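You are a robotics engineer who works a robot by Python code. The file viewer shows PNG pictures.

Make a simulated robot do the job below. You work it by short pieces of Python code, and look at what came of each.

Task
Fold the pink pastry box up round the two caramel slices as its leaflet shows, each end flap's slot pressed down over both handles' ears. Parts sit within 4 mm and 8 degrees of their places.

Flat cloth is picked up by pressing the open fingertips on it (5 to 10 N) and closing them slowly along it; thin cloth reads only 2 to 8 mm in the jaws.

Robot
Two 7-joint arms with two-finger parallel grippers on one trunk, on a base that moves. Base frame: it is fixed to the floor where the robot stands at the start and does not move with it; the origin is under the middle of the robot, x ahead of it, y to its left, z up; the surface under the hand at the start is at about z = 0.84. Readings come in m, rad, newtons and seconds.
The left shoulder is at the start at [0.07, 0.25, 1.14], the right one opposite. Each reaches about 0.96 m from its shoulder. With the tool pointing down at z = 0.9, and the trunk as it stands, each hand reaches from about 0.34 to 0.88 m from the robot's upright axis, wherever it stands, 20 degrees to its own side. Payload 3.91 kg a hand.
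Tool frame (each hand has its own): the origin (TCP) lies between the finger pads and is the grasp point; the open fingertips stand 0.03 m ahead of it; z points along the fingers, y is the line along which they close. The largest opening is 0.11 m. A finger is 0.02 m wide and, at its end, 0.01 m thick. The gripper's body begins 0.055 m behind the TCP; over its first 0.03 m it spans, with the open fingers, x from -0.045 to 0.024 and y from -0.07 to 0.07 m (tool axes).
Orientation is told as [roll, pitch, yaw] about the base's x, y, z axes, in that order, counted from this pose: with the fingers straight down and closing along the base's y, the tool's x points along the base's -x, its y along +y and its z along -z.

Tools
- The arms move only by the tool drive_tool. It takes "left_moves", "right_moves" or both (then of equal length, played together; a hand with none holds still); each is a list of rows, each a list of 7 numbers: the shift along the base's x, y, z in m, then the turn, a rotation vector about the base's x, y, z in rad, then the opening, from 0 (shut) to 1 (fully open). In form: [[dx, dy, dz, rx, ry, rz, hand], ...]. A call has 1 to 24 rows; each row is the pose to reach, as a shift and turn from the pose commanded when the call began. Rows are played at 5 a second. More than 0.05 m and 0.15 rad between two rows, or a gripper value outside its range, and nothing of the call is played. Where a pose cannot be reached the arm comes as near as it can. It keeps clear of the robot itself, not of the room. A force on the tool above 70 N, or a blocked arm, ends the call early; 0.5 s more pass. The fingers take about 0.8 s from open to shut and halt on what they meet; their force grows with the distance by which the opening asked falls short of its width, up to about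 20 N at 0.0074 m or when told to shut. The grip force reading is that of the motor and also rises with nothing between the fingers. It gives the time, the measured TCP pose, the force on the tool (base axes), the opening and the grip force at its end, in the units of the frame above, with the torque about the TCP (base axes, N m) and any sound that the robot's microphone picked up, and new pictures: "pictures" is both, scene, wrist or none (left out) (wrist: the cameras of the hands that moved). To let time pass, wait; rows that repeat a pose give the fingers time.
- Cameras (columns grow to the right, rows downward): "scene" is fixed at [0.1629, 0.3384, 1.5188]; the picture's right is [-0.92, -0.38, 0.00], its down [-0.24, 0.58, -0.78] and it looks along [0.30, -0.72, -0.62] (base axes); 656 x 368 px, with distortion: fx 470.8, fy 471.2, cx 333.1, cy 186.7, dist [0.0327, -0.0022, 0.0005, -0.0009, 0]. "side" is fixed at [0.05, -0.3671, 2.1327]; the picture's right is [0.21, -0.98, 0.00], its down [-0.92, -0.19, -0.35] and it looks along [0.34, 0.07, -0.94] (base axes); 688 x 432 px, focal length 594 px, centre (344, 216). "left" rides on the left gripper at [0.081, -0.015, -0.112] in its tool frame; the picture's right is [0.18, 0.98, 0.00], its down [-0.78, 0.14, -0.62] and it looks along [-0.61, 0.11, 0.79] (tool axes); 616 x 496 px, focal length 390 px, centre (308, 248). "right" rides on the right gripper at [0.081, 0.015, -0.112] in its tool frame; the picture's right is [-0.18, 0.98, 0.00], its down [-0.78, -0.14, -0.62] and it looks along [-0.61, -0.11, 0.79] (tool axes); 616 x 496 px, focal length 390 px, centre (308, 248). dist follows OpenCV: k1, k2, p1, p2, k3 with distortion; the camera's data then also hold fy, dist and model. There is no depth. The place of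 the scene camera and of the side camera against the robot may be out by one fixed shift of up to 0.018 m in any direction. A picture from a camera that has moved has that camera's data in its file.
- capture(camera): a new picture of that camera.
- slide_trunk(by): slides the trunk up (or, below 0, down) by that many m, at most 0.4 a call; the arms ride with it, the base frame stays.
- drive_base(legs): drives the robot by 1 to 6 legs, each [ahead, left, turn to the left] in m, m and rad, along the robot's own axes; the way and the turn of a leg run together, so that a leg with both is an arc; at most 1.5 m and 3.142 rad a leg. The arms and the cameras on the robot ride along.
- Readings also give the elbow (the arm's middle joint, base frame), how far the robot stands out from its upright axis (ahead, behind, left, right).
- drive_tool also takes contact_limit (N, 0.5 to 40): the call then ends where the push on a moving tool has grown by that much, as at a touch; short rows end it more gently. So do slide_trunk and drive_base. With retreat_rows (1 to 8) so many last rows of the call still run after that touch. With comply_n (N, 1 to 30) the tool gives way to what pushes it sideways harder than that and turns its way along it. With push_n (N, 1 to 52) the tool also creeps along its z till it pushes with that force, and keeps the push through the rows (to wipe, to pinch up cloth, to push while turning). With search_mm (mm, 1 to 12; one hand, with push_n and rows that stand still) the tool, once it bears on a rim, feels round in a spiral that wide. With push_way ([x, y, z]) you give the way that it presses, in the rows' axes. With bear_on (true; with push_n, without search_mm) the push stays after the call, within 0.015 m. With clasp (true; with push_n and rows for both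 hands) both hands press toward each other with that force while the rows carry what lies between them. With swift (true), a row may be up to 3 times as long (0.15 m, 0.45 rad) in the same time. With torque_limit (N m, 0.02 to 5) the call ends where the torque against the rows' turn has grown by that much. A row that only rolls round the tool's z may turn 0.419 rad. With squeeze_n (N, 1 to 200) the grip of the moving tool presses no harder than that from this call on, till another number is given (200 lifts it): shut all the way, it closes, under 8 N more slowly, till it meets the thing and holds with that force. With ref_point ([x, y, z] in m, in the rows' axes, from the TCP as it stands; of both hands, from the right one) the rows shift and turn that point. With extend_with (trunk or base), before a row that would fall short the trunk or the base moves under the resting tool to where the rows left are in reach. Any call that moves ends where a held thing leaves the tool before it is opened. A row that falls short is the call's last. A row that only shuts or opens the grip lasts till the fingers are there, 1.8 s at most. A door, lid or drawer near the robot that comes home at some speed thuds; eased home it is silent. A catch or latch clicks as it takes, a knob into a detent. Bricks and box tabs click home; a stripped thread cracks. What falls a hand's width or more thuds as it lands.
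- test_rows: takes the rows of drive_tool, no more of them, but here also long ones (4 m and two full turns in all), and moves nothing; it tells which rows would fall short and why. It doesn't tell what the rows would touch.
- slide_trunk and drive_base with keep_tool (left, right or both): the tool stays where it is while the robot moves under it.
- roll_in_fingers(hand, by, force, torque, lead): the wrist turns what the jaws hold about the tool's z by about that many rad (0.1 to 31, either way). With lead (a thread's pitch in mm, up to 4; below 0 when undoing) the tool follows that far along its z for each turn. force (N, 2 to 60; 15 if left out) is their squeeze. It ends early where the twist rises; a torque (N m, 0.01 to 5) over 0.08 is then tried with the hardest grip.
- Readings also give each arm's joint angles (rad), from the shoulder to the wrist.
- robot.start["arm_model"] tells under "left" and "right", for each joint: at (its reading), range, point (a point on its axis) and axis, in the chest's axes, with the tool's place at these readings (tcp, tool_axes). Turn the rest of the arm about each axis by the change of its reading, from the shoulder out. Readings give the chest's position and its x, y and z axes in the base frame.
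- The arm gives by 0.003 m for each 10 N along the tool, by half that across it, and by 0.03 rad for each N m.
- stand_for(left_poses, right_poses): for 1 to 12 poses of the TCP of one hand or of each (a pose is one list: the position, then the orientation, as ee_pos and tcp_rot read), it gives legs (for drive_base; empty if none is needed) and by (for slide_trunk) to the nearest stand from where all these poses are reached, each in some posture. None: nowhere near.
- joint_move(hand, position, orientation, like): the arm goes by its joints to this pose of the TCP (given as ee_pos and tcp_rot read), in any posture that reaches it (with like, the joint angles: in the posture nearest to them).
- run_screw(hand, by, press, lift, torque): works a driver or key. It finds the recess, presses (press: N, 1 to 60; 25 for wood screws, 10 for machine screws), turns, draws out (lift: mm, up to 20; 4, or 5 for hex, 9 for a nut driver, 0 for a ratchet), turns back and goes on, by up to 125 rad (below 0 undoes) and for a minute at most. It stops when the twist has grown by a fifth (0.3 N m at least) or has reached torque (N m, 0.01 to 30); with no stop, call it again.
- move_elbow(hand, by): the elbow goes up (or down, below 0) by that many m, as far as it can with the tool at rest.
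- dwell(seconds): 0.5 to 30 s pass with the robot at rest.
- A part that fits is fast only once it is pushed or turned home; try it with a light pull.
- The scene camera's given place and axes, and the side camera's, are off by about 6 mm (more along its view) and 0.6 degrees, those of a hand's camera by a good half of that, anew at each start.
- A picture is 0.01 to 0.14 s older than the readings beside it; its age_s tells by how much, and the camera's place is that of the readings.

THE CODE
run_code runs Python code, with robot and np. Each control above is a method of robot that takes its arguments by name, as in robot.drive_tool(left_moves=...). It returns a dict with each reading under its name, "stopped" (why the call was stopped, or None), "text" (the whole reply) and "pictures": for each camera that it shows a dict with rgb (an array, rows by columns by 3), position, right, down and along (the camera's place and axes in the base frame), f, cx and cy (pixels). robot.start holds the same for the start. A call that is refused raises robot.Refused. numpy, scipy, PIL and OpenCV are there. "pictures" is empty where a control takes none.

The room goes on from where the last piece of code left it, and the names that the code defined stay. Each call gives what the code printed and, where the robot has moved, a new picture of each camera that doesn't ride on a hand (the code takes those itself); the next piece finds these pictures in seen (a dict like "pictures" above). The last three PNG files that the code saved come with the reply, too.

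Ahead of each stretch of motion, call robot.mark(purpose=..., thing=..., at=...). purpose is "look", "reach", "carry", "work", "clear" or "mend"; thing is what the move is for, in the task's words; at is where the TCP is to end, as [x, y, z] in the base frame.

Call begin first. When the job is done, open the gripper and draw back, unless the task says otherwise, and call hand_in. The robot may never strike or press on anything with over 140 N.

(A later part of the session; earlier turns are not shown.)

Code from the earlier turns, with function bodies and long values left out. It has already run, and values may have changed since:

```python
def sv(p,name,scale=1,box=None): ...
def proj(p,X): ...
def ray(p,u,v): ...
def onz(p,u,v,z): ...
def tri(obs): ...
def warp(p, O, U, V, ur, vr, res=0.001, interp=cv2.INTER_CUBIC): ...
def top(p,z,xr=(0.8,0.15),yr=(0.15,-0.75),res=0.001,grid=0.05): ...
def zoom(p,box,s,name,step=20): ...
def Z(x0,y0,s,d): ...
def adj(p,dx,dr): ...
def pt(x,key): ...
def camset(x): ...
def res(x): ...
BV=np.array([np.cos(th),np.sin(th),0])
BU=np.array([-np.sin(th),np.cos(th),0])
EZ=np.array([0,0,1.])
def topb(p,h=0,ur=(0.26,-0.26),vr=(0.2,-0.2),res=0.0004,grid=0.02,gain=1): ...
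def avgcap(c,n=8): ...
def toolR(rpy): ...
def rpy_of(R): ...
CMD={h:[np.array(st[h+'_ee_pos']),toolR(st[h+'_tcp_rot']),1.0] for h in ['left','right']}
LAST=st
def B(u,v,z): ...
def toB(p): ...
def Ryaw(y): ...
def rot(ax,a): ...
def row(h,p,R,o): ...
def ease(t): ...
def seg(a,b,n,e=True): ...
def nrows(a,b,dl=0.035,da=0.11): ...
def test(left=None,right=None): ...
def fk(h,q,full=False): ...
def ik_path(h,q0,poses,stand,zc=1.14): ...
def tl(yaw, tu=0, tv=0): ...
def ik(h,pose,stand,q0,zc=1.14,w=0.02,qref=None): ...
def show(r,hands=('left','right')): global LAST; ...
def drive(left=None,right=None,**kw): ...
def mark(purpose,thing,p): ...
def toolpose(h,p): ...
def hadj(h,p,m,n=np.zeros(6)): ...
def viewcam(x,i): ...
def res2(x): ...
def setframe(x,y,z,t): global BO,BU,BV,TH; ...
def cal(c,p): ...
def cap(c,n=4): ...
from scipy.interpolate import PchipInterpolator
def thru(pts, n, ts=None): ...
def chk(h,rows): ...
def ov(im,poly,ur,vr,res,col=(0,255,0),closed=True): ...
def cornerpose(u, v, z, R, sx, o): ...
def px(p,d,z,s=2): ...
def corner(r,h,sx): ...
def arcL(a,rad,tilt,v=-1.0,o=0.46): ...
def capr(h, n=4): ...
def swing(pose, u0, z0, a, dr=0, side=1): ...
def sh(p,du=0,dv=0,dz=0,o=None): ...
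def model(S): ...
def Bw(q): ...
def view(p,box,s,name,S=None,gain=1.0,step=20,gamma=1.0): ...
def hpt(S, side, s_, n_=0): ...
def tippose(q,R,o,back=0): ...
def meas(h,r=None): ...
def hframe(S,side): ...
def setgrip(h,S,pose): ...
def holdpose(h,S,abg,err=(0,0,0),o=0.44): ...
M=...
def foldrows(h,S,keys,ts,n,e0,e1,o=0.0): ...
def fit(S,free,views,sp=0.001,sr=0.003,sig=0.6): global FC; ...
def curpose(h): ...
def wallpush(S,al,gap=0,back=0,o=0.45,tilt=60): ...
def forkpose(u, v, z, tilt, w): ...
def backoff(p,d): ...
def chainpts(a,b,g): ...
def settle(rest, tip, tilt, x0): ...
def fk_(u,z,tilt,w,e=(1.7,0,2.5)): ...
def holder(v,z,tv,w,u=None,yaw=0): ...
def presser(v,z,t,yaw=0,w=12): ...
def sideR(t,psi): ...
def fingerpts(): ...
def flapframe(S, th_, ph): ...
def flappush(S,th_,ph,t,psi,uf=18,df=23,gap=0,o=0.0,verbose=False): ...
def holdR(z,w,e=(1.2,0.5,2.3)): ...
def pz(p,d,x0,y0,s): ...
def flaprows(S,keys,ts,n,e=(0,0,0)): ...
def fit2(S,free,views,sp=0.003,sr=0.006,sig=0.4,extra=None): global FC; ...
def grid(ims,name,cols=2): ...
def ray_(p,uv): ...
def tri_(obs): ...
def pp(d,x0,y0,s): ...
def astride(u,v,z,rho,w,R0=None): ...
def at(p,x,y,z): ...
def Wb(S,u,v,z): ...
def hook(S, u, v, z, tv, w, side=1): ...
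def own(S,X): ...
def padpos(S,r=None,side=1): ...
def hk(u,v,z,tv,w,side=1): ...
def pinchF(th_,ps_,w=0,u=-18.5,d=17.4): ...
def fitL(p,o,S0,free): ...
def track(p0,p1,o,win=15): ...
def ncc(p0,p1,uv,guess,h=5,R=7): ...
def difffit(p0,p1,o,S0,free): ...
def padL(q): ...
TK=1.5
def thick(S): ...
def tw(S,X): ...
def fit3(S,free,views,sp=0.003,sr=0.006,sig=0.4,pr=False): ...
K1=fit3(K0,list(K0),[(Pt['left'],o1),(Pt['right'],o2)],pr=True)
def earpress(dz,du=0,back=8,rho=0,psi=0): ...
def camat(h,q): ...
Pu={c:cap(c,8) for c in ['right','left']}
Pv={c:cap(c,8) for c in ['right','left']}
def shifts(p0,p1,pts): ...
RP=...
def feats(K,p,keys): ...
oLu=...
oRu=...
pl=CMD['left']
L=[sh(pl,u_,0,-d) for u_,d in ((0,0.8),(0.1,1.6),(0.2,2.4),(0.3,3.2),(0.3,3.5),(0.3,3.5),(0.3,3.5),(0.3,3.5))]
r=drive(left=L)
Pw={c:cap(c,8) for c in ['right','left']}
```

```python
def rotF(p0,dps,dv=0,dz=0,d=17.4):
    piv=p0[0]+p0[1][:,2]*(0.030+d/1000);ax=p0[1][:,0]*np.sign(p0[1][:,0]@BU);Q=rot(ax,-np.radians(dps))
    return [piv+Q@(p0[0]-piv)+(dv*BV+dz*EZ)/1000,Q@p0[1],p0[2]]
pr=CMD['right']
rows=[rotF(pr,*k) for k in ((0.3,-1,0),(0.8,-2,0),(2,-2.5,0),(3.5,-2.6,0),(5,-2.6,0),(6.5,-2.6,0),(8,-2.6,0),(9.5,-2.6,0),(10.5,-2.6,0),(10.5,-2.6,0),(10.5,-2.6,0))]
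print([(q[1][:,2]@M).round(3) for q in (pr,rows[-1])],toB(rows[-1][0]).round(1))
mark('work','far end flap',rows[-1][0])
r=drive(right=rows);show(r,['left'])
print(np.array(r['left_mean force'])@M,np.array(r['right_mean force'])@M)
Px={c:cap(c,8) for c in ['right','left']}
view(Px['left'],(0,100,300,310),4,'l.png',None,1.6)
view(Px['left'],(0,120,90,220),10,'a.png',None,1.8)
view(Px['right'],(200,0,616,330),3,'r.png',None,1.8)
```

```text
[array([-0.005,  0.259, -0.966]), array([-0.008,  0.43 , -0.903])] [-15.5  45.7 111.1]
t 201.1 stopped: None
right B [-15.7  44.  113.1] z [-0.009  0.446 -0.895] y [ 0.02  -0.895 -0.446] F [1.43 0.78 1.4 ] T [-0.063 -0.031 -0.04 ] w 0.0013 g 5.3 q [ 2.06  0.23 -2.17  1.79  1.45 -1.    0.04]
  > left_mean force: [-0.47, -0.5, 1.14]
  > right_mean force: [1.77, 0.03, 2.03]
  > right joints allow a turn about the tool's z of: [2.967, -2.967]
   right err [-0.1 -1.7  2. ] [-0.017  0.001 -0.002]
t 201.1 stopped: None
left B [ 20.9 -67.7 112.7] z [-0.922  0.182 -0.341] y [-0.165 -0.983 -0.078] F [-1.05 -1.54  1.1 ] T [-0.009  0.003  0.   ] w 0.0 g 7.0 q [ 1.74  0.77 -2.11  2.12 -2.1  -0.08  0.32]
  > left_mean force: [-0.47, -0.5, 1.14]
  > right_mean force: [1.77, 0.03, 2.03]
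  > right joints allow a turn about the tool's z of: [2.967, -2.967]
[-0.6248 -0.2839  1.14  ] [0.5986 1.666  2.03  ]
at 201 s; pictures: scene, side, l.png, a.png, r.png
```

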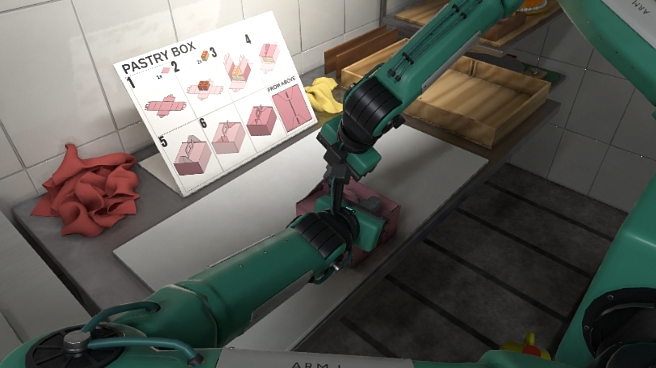

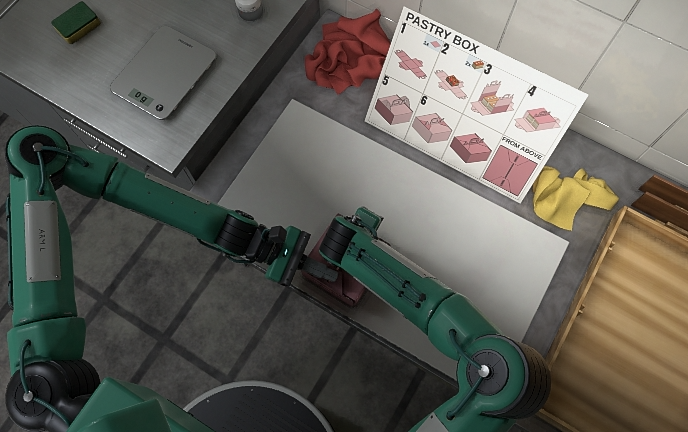

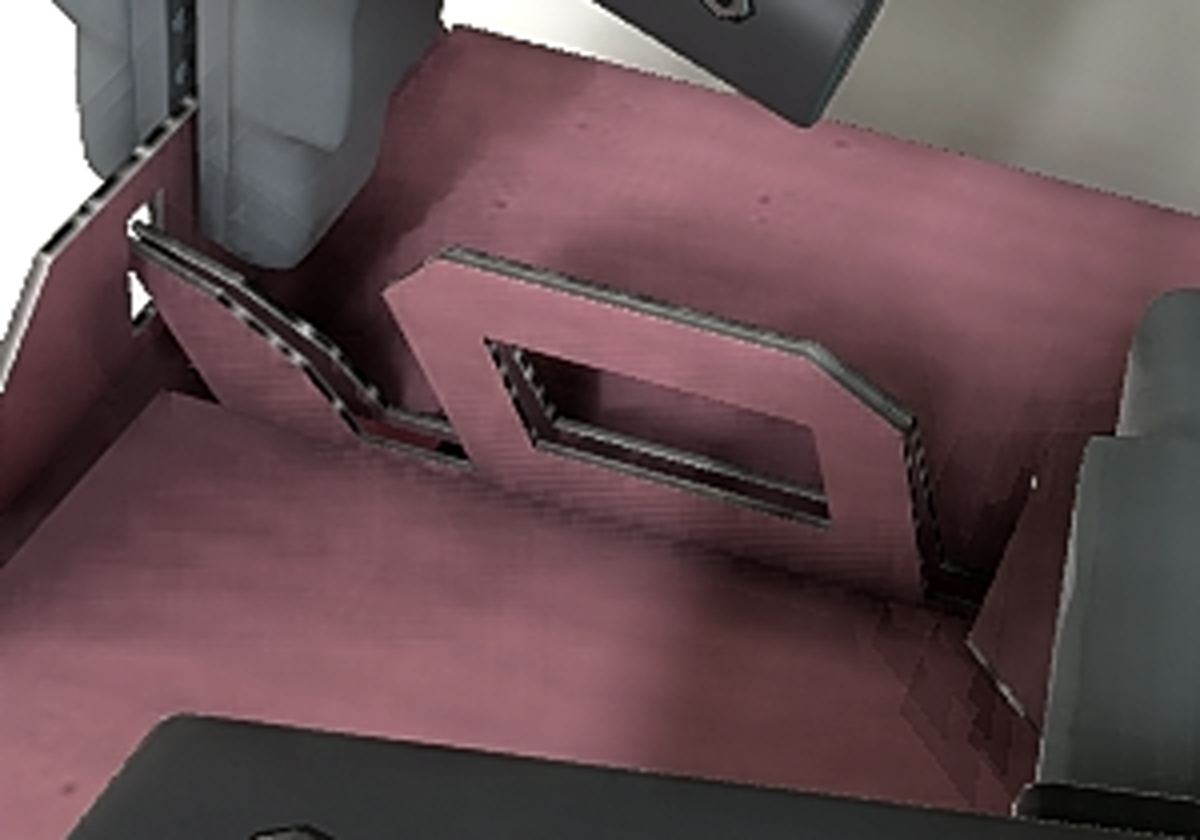

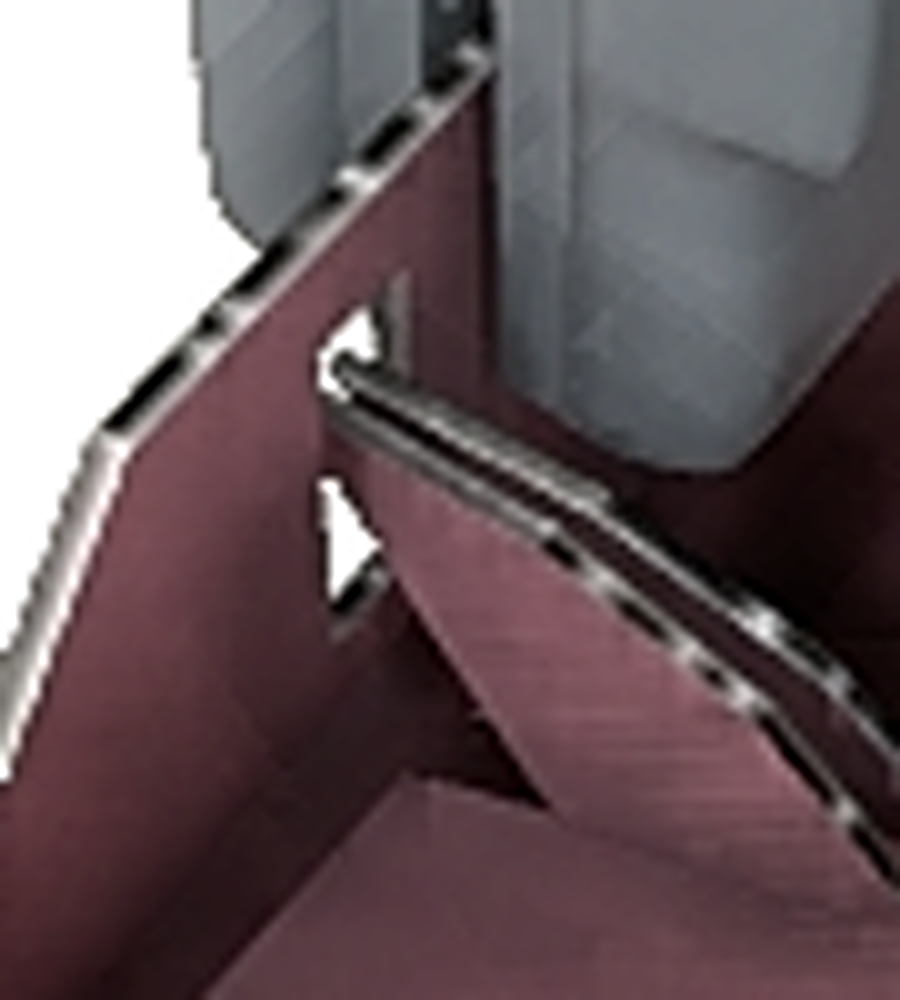

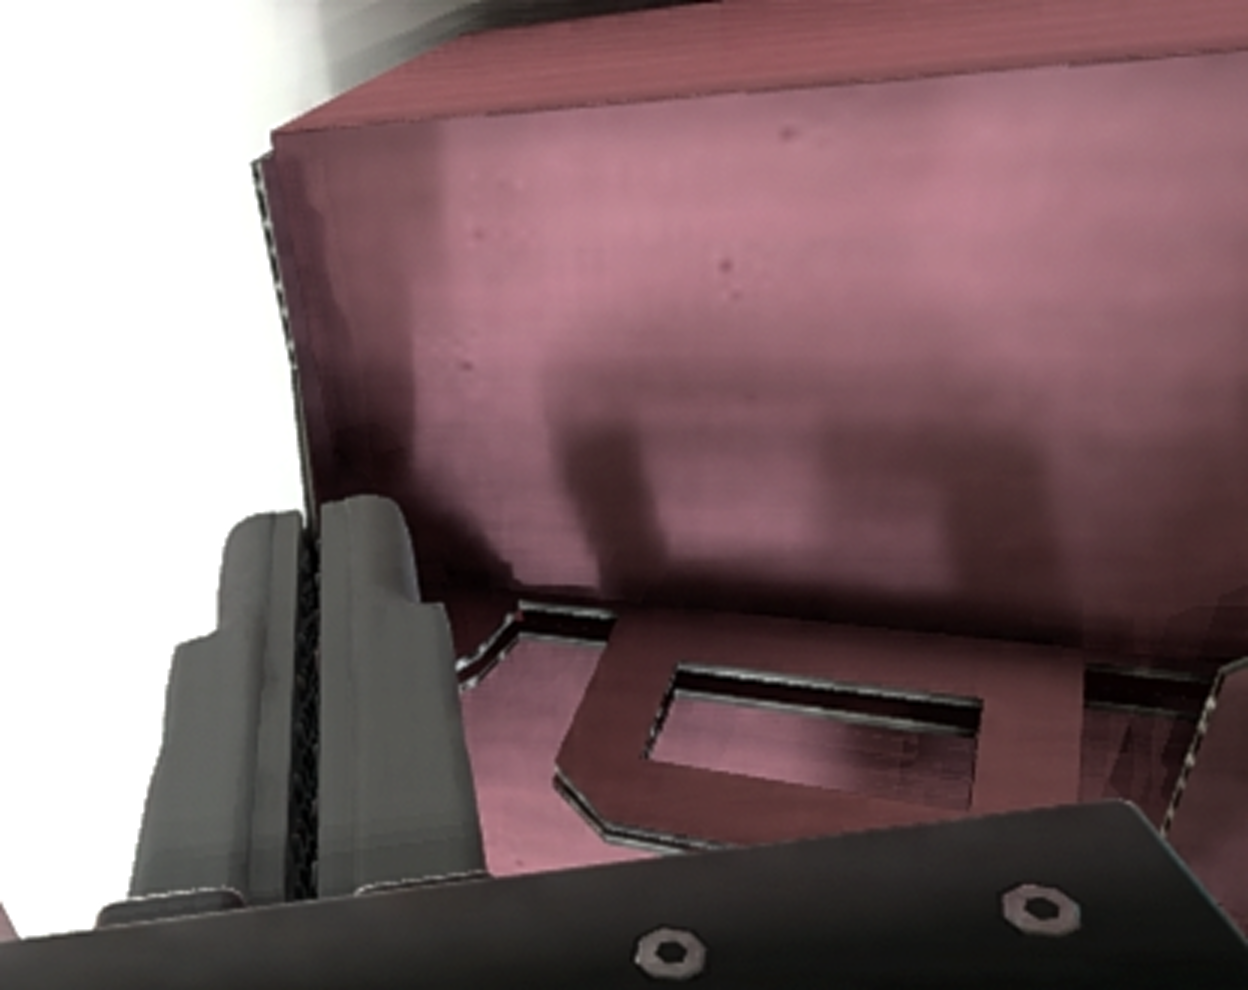

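```python
view(Px['left'],(180,130,440,330),5,'l.png',None,2.0)
Ps={c:cap(c,10) for c in ['side','scene']}
view(Ps['side'],(285,225,385,315),10,'s.png',None,1.8)
view(Ps['scene'],(320,165,420,275),9,'c.png',None,1.8)
print(r['text'])
```

```text
time: 201.1
left_ee_pos: [0.3427, -0.2459, 0.9658]
left_tcp_rot: [-0.224, 1.214, 1.199]
left_contact_force: [-1.8, -0.5, 1.1]
left_mean force: [-0.47, -0.5, 1.14]
left_wrist_torque: [0.0, -0.01, 0.0]
left_grip_width: 0.0
left_finger_force: 7.0
left_joint angles: [1.745, 0.771, -2.11, 2.121, -2.101, -0.079, 0.316]
left_elbow: [0.3737, 0.2697, 1.1851]
right_ee_pos: [0.4367, -0.3165, 0.9662]
right_tcp_rot: [-0.462, -0.001, 1.221]
right_contact_force: [1.2, 1.1, 1.4]
right_mean force: [1.77, 0.03, 2.03]
right_wrist_torque: [-0.05, -0.05, -0.04]
right_grip_width: 0.0013
right_finger_force: 5.3
right_joint angles: [2.056, 0.229, -2.166, 1.792, 1.447, -0.998, 0.04]
right_elbow: [0.1583, -0.5437, 1.3166]
right joints allow a turn about the tool's z of: [2.967, -2.967]
trunk travel left (down, up): [-0.578, 0.362]
robot x, y, heading: [-0.1372, -0.1041, -0.333]
stands out: [0.641, 0.29, 0.6, 0.398]
chest position: [-0.1345, -0.102, 1.1423]
chest axes: [[0.9457, -0.3251, -0.0039], [0.3251, 0.9457, -0.0008], [0.0039, -0.0005, 1.0]]
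at 201 s; pictures: l.png, s.png, c.png
```

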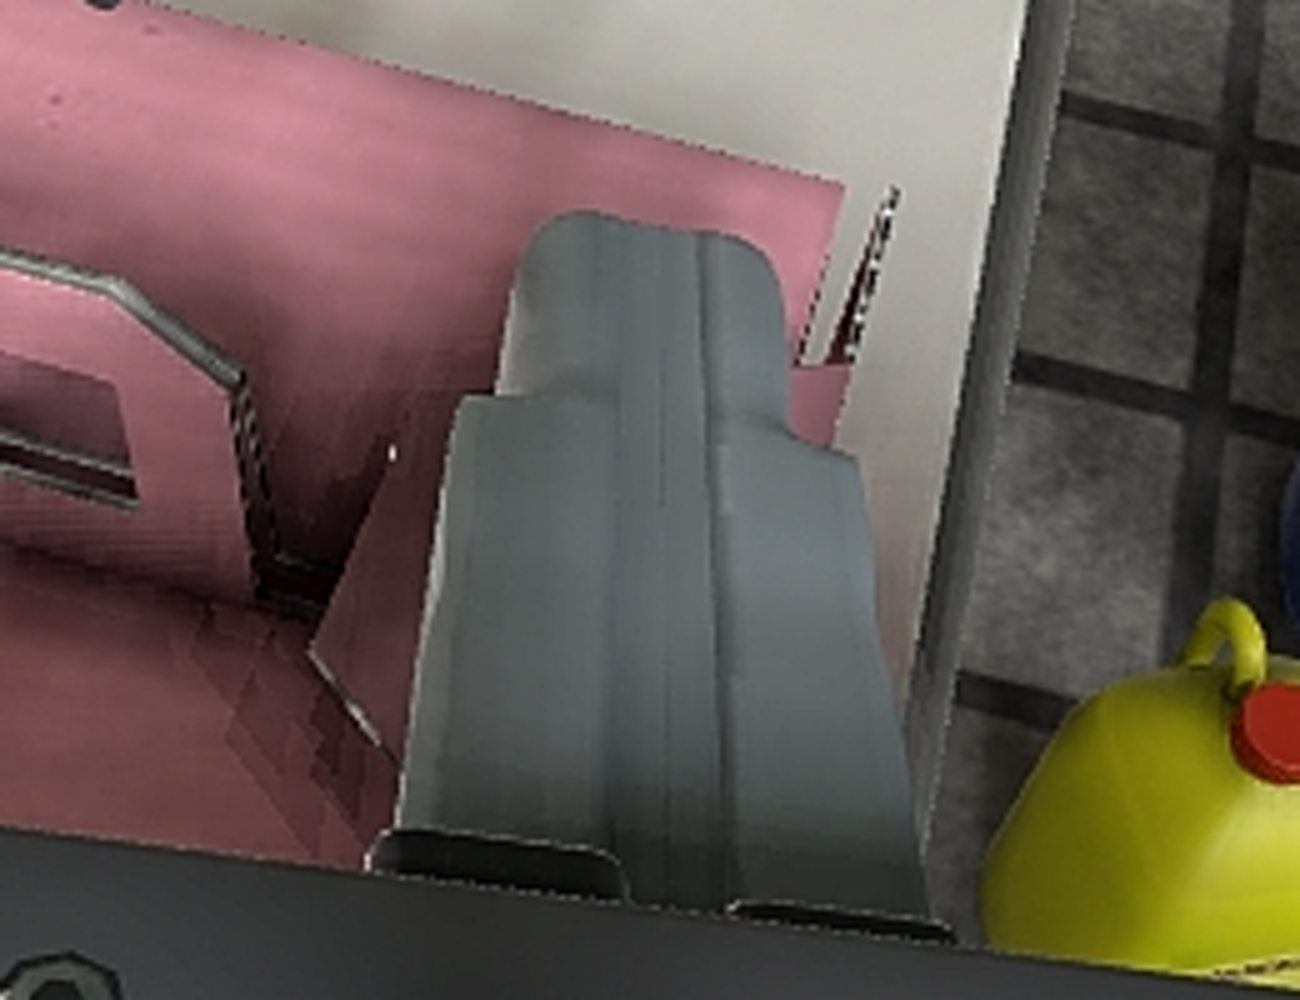

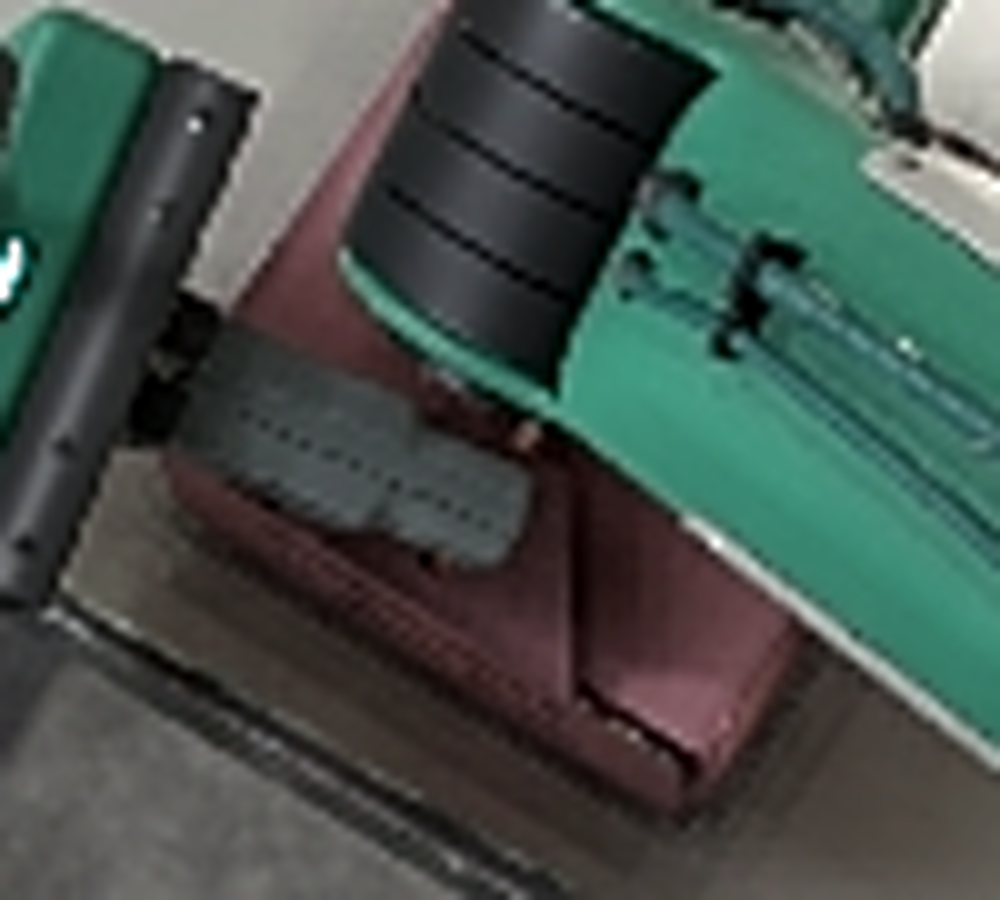

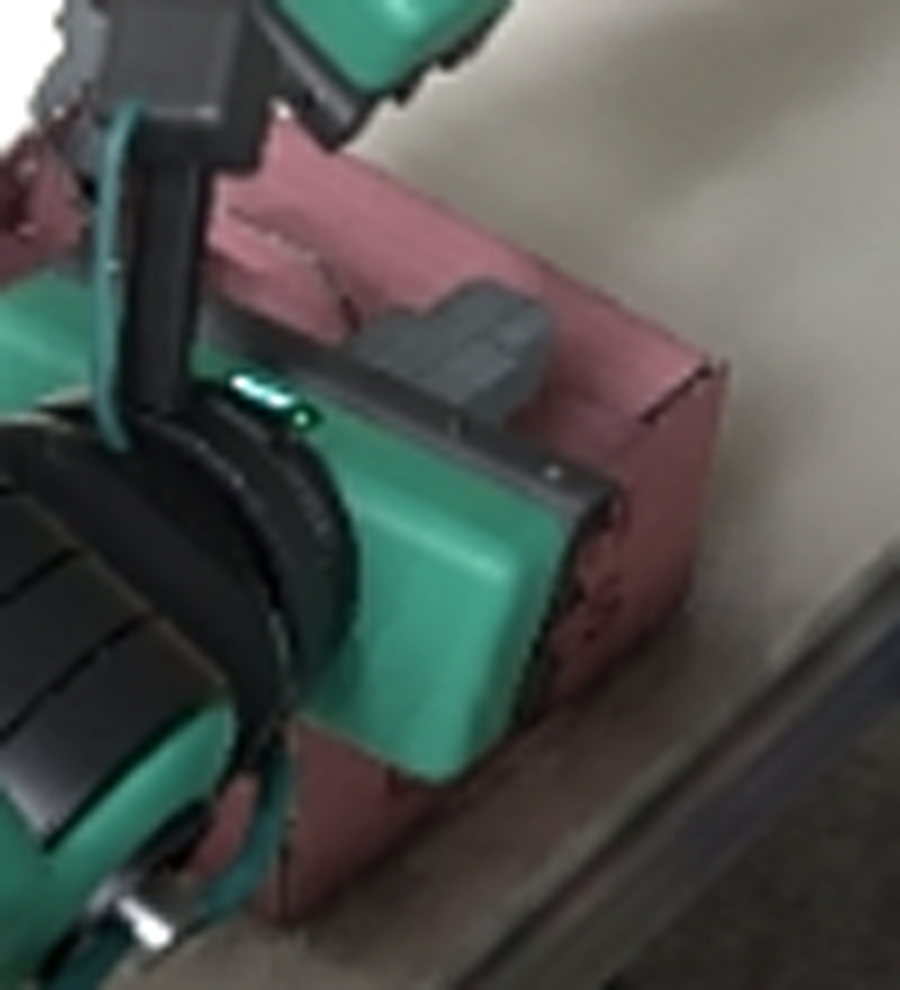

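```python
oLx=pp({('top',1,1,1):(437,261),('top',1,-1,1):(808,358),('ch',1,-1,1):(903,436),('ch',1,1,1):(384,294),('hole1',1,1,1):(483,338),('hole1',1,-1,1):(812,428),('hole0',1,1,1):(535,448),('hole0',1,-1,1):(831,528),('hroot',1,1,1):(472,470),('hroot',1,-1,1):(923,598),('ein',1,1,1):(357,438),('eroot',1,1,1):(220,402),('w',-1,1,1):(455,26),('ft',1,1,-1):(50,264),('s0',1,1,-1):(135,334),('s1',-1,1,-1):(163,188)},0,100,4)
oLx.update(pp({('w',-1,-1,1):(845,186),('ew',-1,-1,0):(896,187),('fb',-1,-1,1):(851,367),('ft',1,-1,1):(312,651),('ft',-1,-1,1):(394,450)},180,130,5))
oRx=pp({('ew',-1,1,0):(256,162),('w',-1,1,1):(272,134),('b',-1,1,1):(468,32),('ein',-1,1,1):(519,601),('hroot',-1,1,1):(617,611),('hroot',-1,-1,1):(1085,665),('hole0',-1,1,1):(679,661),('hole0',-1,-1,1):(983,698),('hole1',-1,1,1):(644,759),('ch',-1,1,1):(555,768),('top',-1,1,1):(606,824),('ft',-1,-1,1):(1224,672)},200,0,3)
K2=dict(K1);K2.update(zL=67,zR=67,eN=84,fN=158,eF=90,fF=116,uL=2.5,uR=2.5,gL=93,gR=93,pitch=0,roll=0)
K2=fit3(K2,[k for k in K2 if k not in('pitch','roll')],[(Px['left'],oLx),(Px['right'],oRx)],pr=True)
KL=fit3(K2,['du','dv','dz','yaw'],[(Px['left'],oLx)],sp=1e-6,sr=1e-6)
KR=fit3(K2,['du','dv','dz','yaw'],[(Px['right'],oRx)],sp=1e-6,sr=1e-6)
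def ownK(K,X):
    Q=rot(EZ,np.radians(K['yaw']));return (Q@M).T@(np.asarray(X)-B(K['du'],K['dv'],K['dz']-0.75))*1000
Rm=toolR(LAST['right_tcp_rot']);T=np.array(LAST['right_ee_pos'])
print('right tip mid',ownK(KR,T+Rm[:,2]*0.03).round(1),ownK(K2,T+Rm[:,2]*0.03).round(1))
Rm=toolR(LAST['left_tcp_rot']);T=np.array(LAST['left_ee_pos'])
print('left lower tip',ownK(KL,T+Rm@np.array([-0.01,0,0.03])).round(1),ownK(K2,T+Rm@np.array([-0.01,0,0.03])).round(1))
print({k:v[0].round(1) for k,v in thick(K2).items() if k in [('ft',1,-1),('fb',1,-1),('ear',1,-1),('ear',-1,-1),('s1',1,-1)]})
```

```text
rms 1.36 {'du': '4.5+-2.2', 'dv': '-5.8+-2.2', 'dz': '-0.8+-2.2', 'yaw': '-2.0+-0.3', 'uL': '1.7+-0.3', 'uR': '2.9+-0.2', 'zL': '66.7+-0.3', 'zR': '64.2+-0.5', 'gL': '90.4+-0.4', 'gR': '94.9+-0.5', 'eN': '86.3+-0.2', 'fN': '168.5+-1.1', 'eF': '91.0+-0.2', 'fF': '116.9+-0.4'} [-0.1 -0.5  0.4  2.1  0.4 -1.1  0.1  0.5 -0.4 -0.6  1.   1. ]
[(('top', 1, 1, 1), [-0.7, -1.1]), (('hole1', 1, 1, 1), [-1.4, -2.1]), (('hole1', 1, -1, 1), [-0.0, -1.5]), (('hole0', 1, -1, 1), [0.9, 0.7]), (('hroot', 1, 1, 1), [1.1, 0.5]), (('eroot', 1, 1, 1), [1.3, 1.1]), (('s1', -1, 1, -1), [-0.4, -1.1]), (('w', -1, -1, 1), [-1.4, 0.9]), (('ft', 1, -1, 1), [-0.5, 2.8]), (('ft', -1, -1, 1), [3.9, -7.2]), (('hroot', -1, 1, 1), [1.3, 0.1]), (('hole0', -1, 1, 1), [-1.0, 0.5]), (('hole0', -1, -1, 1), [1.0, 1.3]), (('hole1', -1, 1, 1), [-2.0, 2.0]), (('ch', -1, 1, 1), [0.4, -2.6])]
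rms 1.64 {'du': '5.0+-0.1', 'dv': '-4.4+-0.1', 'dz': '-0.2+-0.2', 'yaw': '-1.6+-0.1'} [ 0.  0.  0.  0.  0. -0.]
rms 1.01 {'du': '3.7+-0.1', 'dv': '-4.5+-0.1', 'dz': '0.9+-0.1', 'yaw': '-2.2+-0.1'} [-0.  0.  0. -0.  0. -0.]
right tip mid [-17.2  62.6  86.1] [-18.2  63.8  87.8]
left lower tip [ -9.8 -57.4  94.1] [ -9.7 -56.   94.6]
{('ear', 1, -1): array([  1.5, -60.3,  97. ]), ('ear', -1, -1): array([ -0.3, -60.3,  94.4]), ('fb', 1, -1): array([ 39.9, -76.7,  72.5]), ('ft', 1, -1): array([ 14.1, -38.3,  80.3]), ('s1', 1, -1): array([  2.8, -44.9,  79. ])}
at 201 s; pictures: none, as the robot has not moved
```

```python
KF=dict(K2);KF.update(du=4.5,dv=-5.2,dz=-0.5,yaw=-2.0)
QK=rot(EZ,np.radians(KF['yaw']))
def kw_(u,v,z): return B(KF['du'],KF['dv'],KF['dz']-0.75)+QK@(M@np.array([u,v,z]))/1000
c=CMD['right'];OFFR=np.array([0.0,0,0])
print('cmd tip',ownK(KF,c[0]+c[1][:,2]*0.03).round(1))
Rm=toolR(LAST['right_tcp_rot']);print('meas tip',ownK(KF,np.array(LAST['right_ee_pos'])+Rm[:,2]*0.03).round(1))
def rp(u,v,z,tv,w,side=1):
    R=QK@tl(90,0,tv);return [kw_(*(np.array([u,v,z])+OFFR))-R@np.array([0,-side*w/2000,0.030]),R,w/110]
def onflap(ps_,d,th_=90):
    a,b=np.radians([th_,ps_]);return np.array([72+72.7*np.cos(a),72.7*np.sin(a)])+d*np.array([np.cos(b),np.sin(b)])+0.75*np.array([np.sin(b),-np.cos(b)])
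OFFR=ownK(KF,c[0]+c[1][:,2]*0.03)-np.array([-18,62.8,88.2])+np.array([0,0.3,0.5]);print(OFFR)
keys=[(117.5,17.5,-23,8),(120,18.3,-17.5,17),(124,19.5,-11,24),(130,21,-4.5,28),(138,22.3,1,28),(147,23,5.5,28),(155,23,9,28),(161,23,11,28),(164,23,12,28)]
rows=[rp(-18,*onflap(a_,d_),tv_,w_) for a_,d_,tv_,w_ in keys]
for q in rows: print(ownK(KF,q[0]+q[1]@np.array([0,-q[2]*0.055,0.03])).round(1),ownK(KF,q[0]+q[1]@np.array([0,q[2]*0.055,0.03])).round(1))
print(chk('right',rows),test(right=rows+[rp(-18,72.75,60.2,30,26.5)]))
mark('work','far end flap',rows[-1][0])
r=drive(right=rows);show(r,['left'])
Py={c:cap(c,8) for c in ['right','left']}
view(Py['left'],(0,60,450,330),3,'l.png',None,1.6)
view(Py['right'],(200,0,616,330),3,'r.png',None,1.8)
```

```text
cmd tip [-18.   64.5  85.3]
meas tip [-18.2  63.3  87.5]
[-0.0245  1.9746 -2.4433]
[-18.   66.6  86.1] [-18.   59.2  83. ]
[-18.   65.5  86.5] [-18.   49.3  81.4]
[-18.   63.7  86.8] [-18.   40.1  82.3]
[-18.   61.1  86.8] [-18.   33.1  84.6]
[-18.   57.9  85.7] [-18.   29.9  86.2]
[-18.   55.1  83.4] [-18.   27.2  86.1]
[-18.   53.4  80.7] [-18.   25.8  85. ]
[-18.   52.5  78.5] [-18.   25.   83.8]
[-18.   52.1  77.3] [-18.   24.7  83.1]
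[0.003 0.113] every row is in reach
t 203.1 stopped: None
right B [-16.2  37.8 110.9] z [ 0.008 -0.193 -0.981] y [ 0.028 -0.981  0.193] F [-1.07  0.58  1.4 ] T [-0.051  0.007  0.02 ] w 0.0285 g 0.3 q [ 1.86  0.23 -1.99  1.4   2.09 -1.38 -0.52]
  > right joints allow a turn about the tool's z of: [3.84, -2.443]
   right err [-1.1 -1.   2.6] [-0.015  0.002  0.006]
t 203.1 stopped: None
left B [ 21.  -67.4 112.4] z [-0.922  0.182 -0.342] y [-0.165 -0.983 -0.078] F [-1.11 -0.15  0.  ] T [ 0.038 -0.013 -0.03 ] w 0.0 g 6.8 q [ 1.74  0.77 -2.11  2.12 -2.1  -0.08  0.31]
  > right joints allow a turn about the tool's z of: [3.84, -2.443]
at 203 s; pictures: scene, side, l.png, r.png
```

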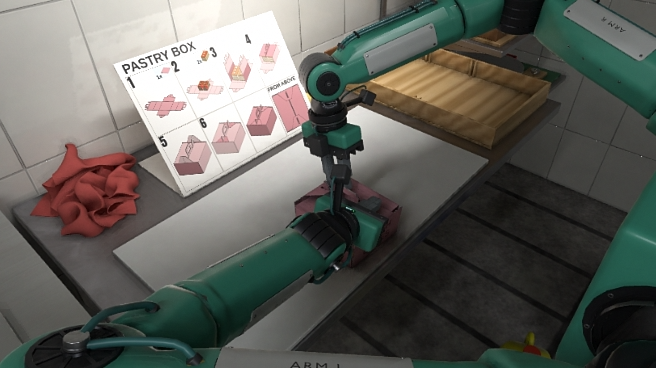

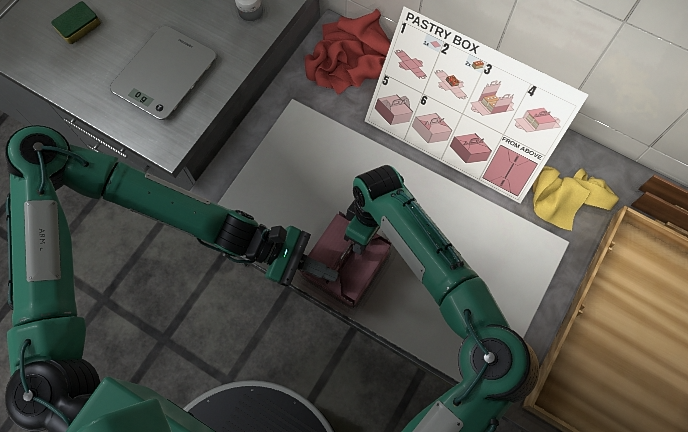

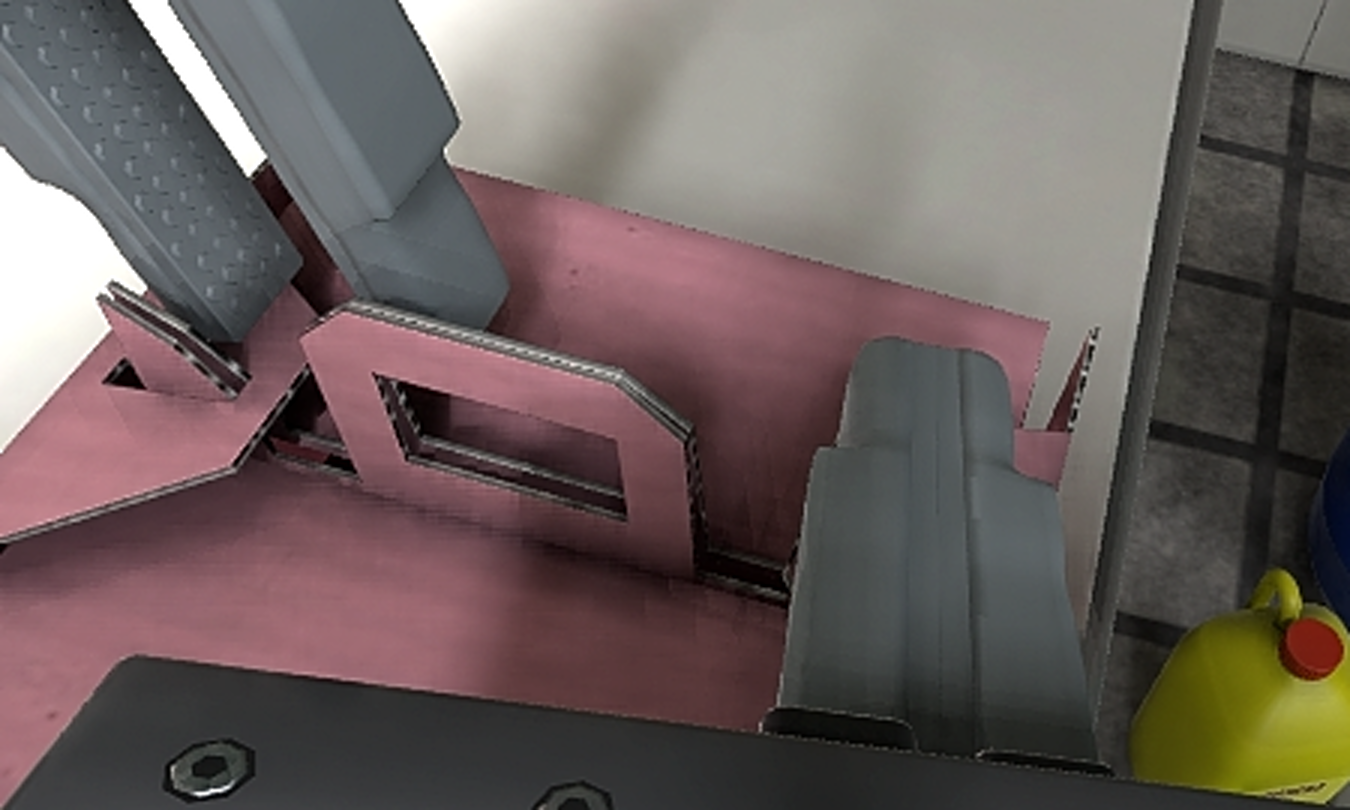

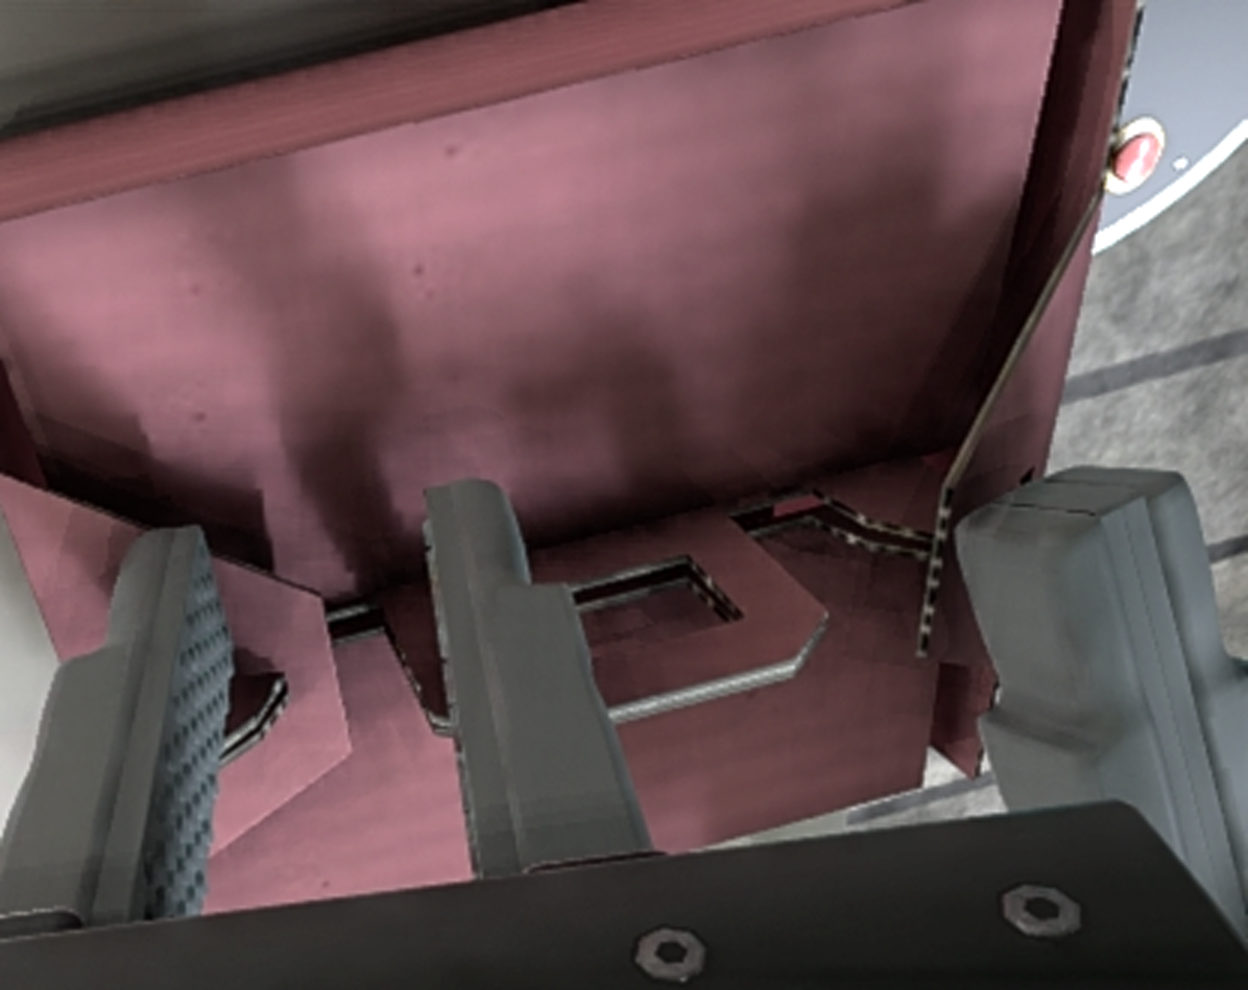

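```python
OFFR=np.array([1.0,1.0,-2.5])
keys=np.array([(52.8,79.7,12,28),(57,86,15,28),(68,84.5,21,28),(79.5,77,27,27),(81.5,69,30,26.5),(77,64.5,30,26.5),(73,61.5,30,26.5),(72.3,60,30,26.5)])
f=PchipInterpolator([0,0.12,0.28,0.45,0.6,0.76,0.9,1],keys)
rows=[rp(-18,*f(t)[:3],28) for t in np.linspace(0,1,16)[1:]]
for q in rows: print(ownK(KF,q[0]+q[1]@np.array([0,-q[2]*0.055,0.03])-QK@M@OFFR/1000).round(1),ownK(KF,q[0]+q[1]@np.array([0,q[2]*0.055,0.03])-QK@M@OFFR/1000).round(1))
print(chk('right',rows),test(right=rows))
```

```text
[-18.   54.8  84.4] [-18.   27.5  91. ]
[-18.   57.7  86. ] [-18.   30.7  93.4]
[-18.   62.   85.6] [-18.   35.4  94.1]
[-18.   67.1  84.7] [-18.   40.8  94.5]
[-18.   72.1  82.9] [-18.   46.4  93.9]
[-18.   77.3  79.6] [-18.   52.   91.7]
[-18.   79.9  76.1] [-18.   55.   89.1]
[-18.   81.   72.3] [-18.   56.6  85.9]
[-18.   81.5  69. ] [-18.   57.3  83. ]
[-18.   80.3  66.9] [-18.   56.   80.9]
[-18.   77.9  65.1] [-18.   53.6  79.1]
[-18.   75.7  63.6] [-18.   51.5  77.6]
[-18.   73.6  62.1] [-18.   49.4  76.1]
[-18.   72.7  60.9] [-18.   48.4  74.9]
[-18.   72.3  60. ] [-18.   48.1  74. ]
[0.007 0.046] every row is in reach
at 203 s; pictures: scene, side
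```

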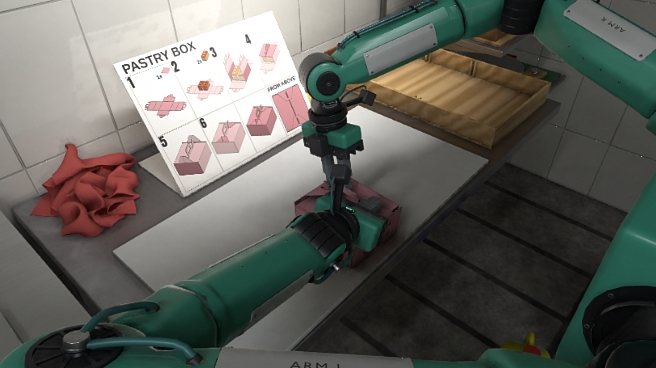

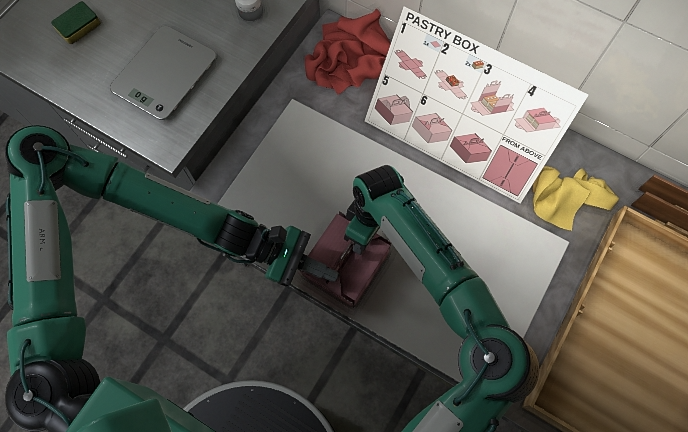

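```python
rows+= [rp(-18,72.3,59.0,30,28),rp(-18,72.3,58.6,30,28)]
mark('work','far end flap',rows[-1][0])
r=drive(right=rows+[rows[-1]]*2);show(r,['left'])
print(np.array(r['left_mean force'])@M,np.array(r['right_mean force'])@M)
Pz={c:cap(c,8) for c in ['right','left']}
view(Pz['left'],(0,60,450,330),3,'l.png',None,1.6)
view(Pz['right'],(150,0,616,330),3,'r.png',None,1.8)
```

```text
t 207.0 stopped: None
right B [-15.3  68.2  87.9] z [ 0.017 -0.496 -0.868] y [ 0.029 -0.868  0.496] F [-0.72  0.67  2.2 ] T [-0.003 -0.009  0.03 ] w 0.029 g 0.5 q [ 1.7   0.1  -1.95  0.98  2.27 -1.69 -0.74]
  > left_mean force: [0.2, -0.29, 0.66]
  > right_mean force: [0.66, -1.39, 2.29]
  > right joints allow a turn about the tool's z of: [4.014, -2.269]
   right err [-0.2 -2.1  0. ] [-0.005 -0.     0.001]
t 207.0 stopped: None
left B [ 21.1 -67.4 112.4] z [-0.922  0.182 -0.342] y [-0.165 -0.983 -0.078] F [-0.32 -0.95  0.  ] T [-0.012  0.025  0.01 ] w 0.0 g 6.9 q [ 1.74  0.77 -2.11  2.12 -2.1  -0.08  0.31]
  > left_mean force: [0.2, -0.29, 0.66]
  > right_mean force: [0.66, -1.39, 2.29]
  > right joints allow a turn about the tool's z of: [4.014, -2.269]
[-0.2101  0.2828  0.66  ] [-1.1033  1.0726  2.29  ]
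at 207 s; pictures: scene, side, l.png, r.png
```

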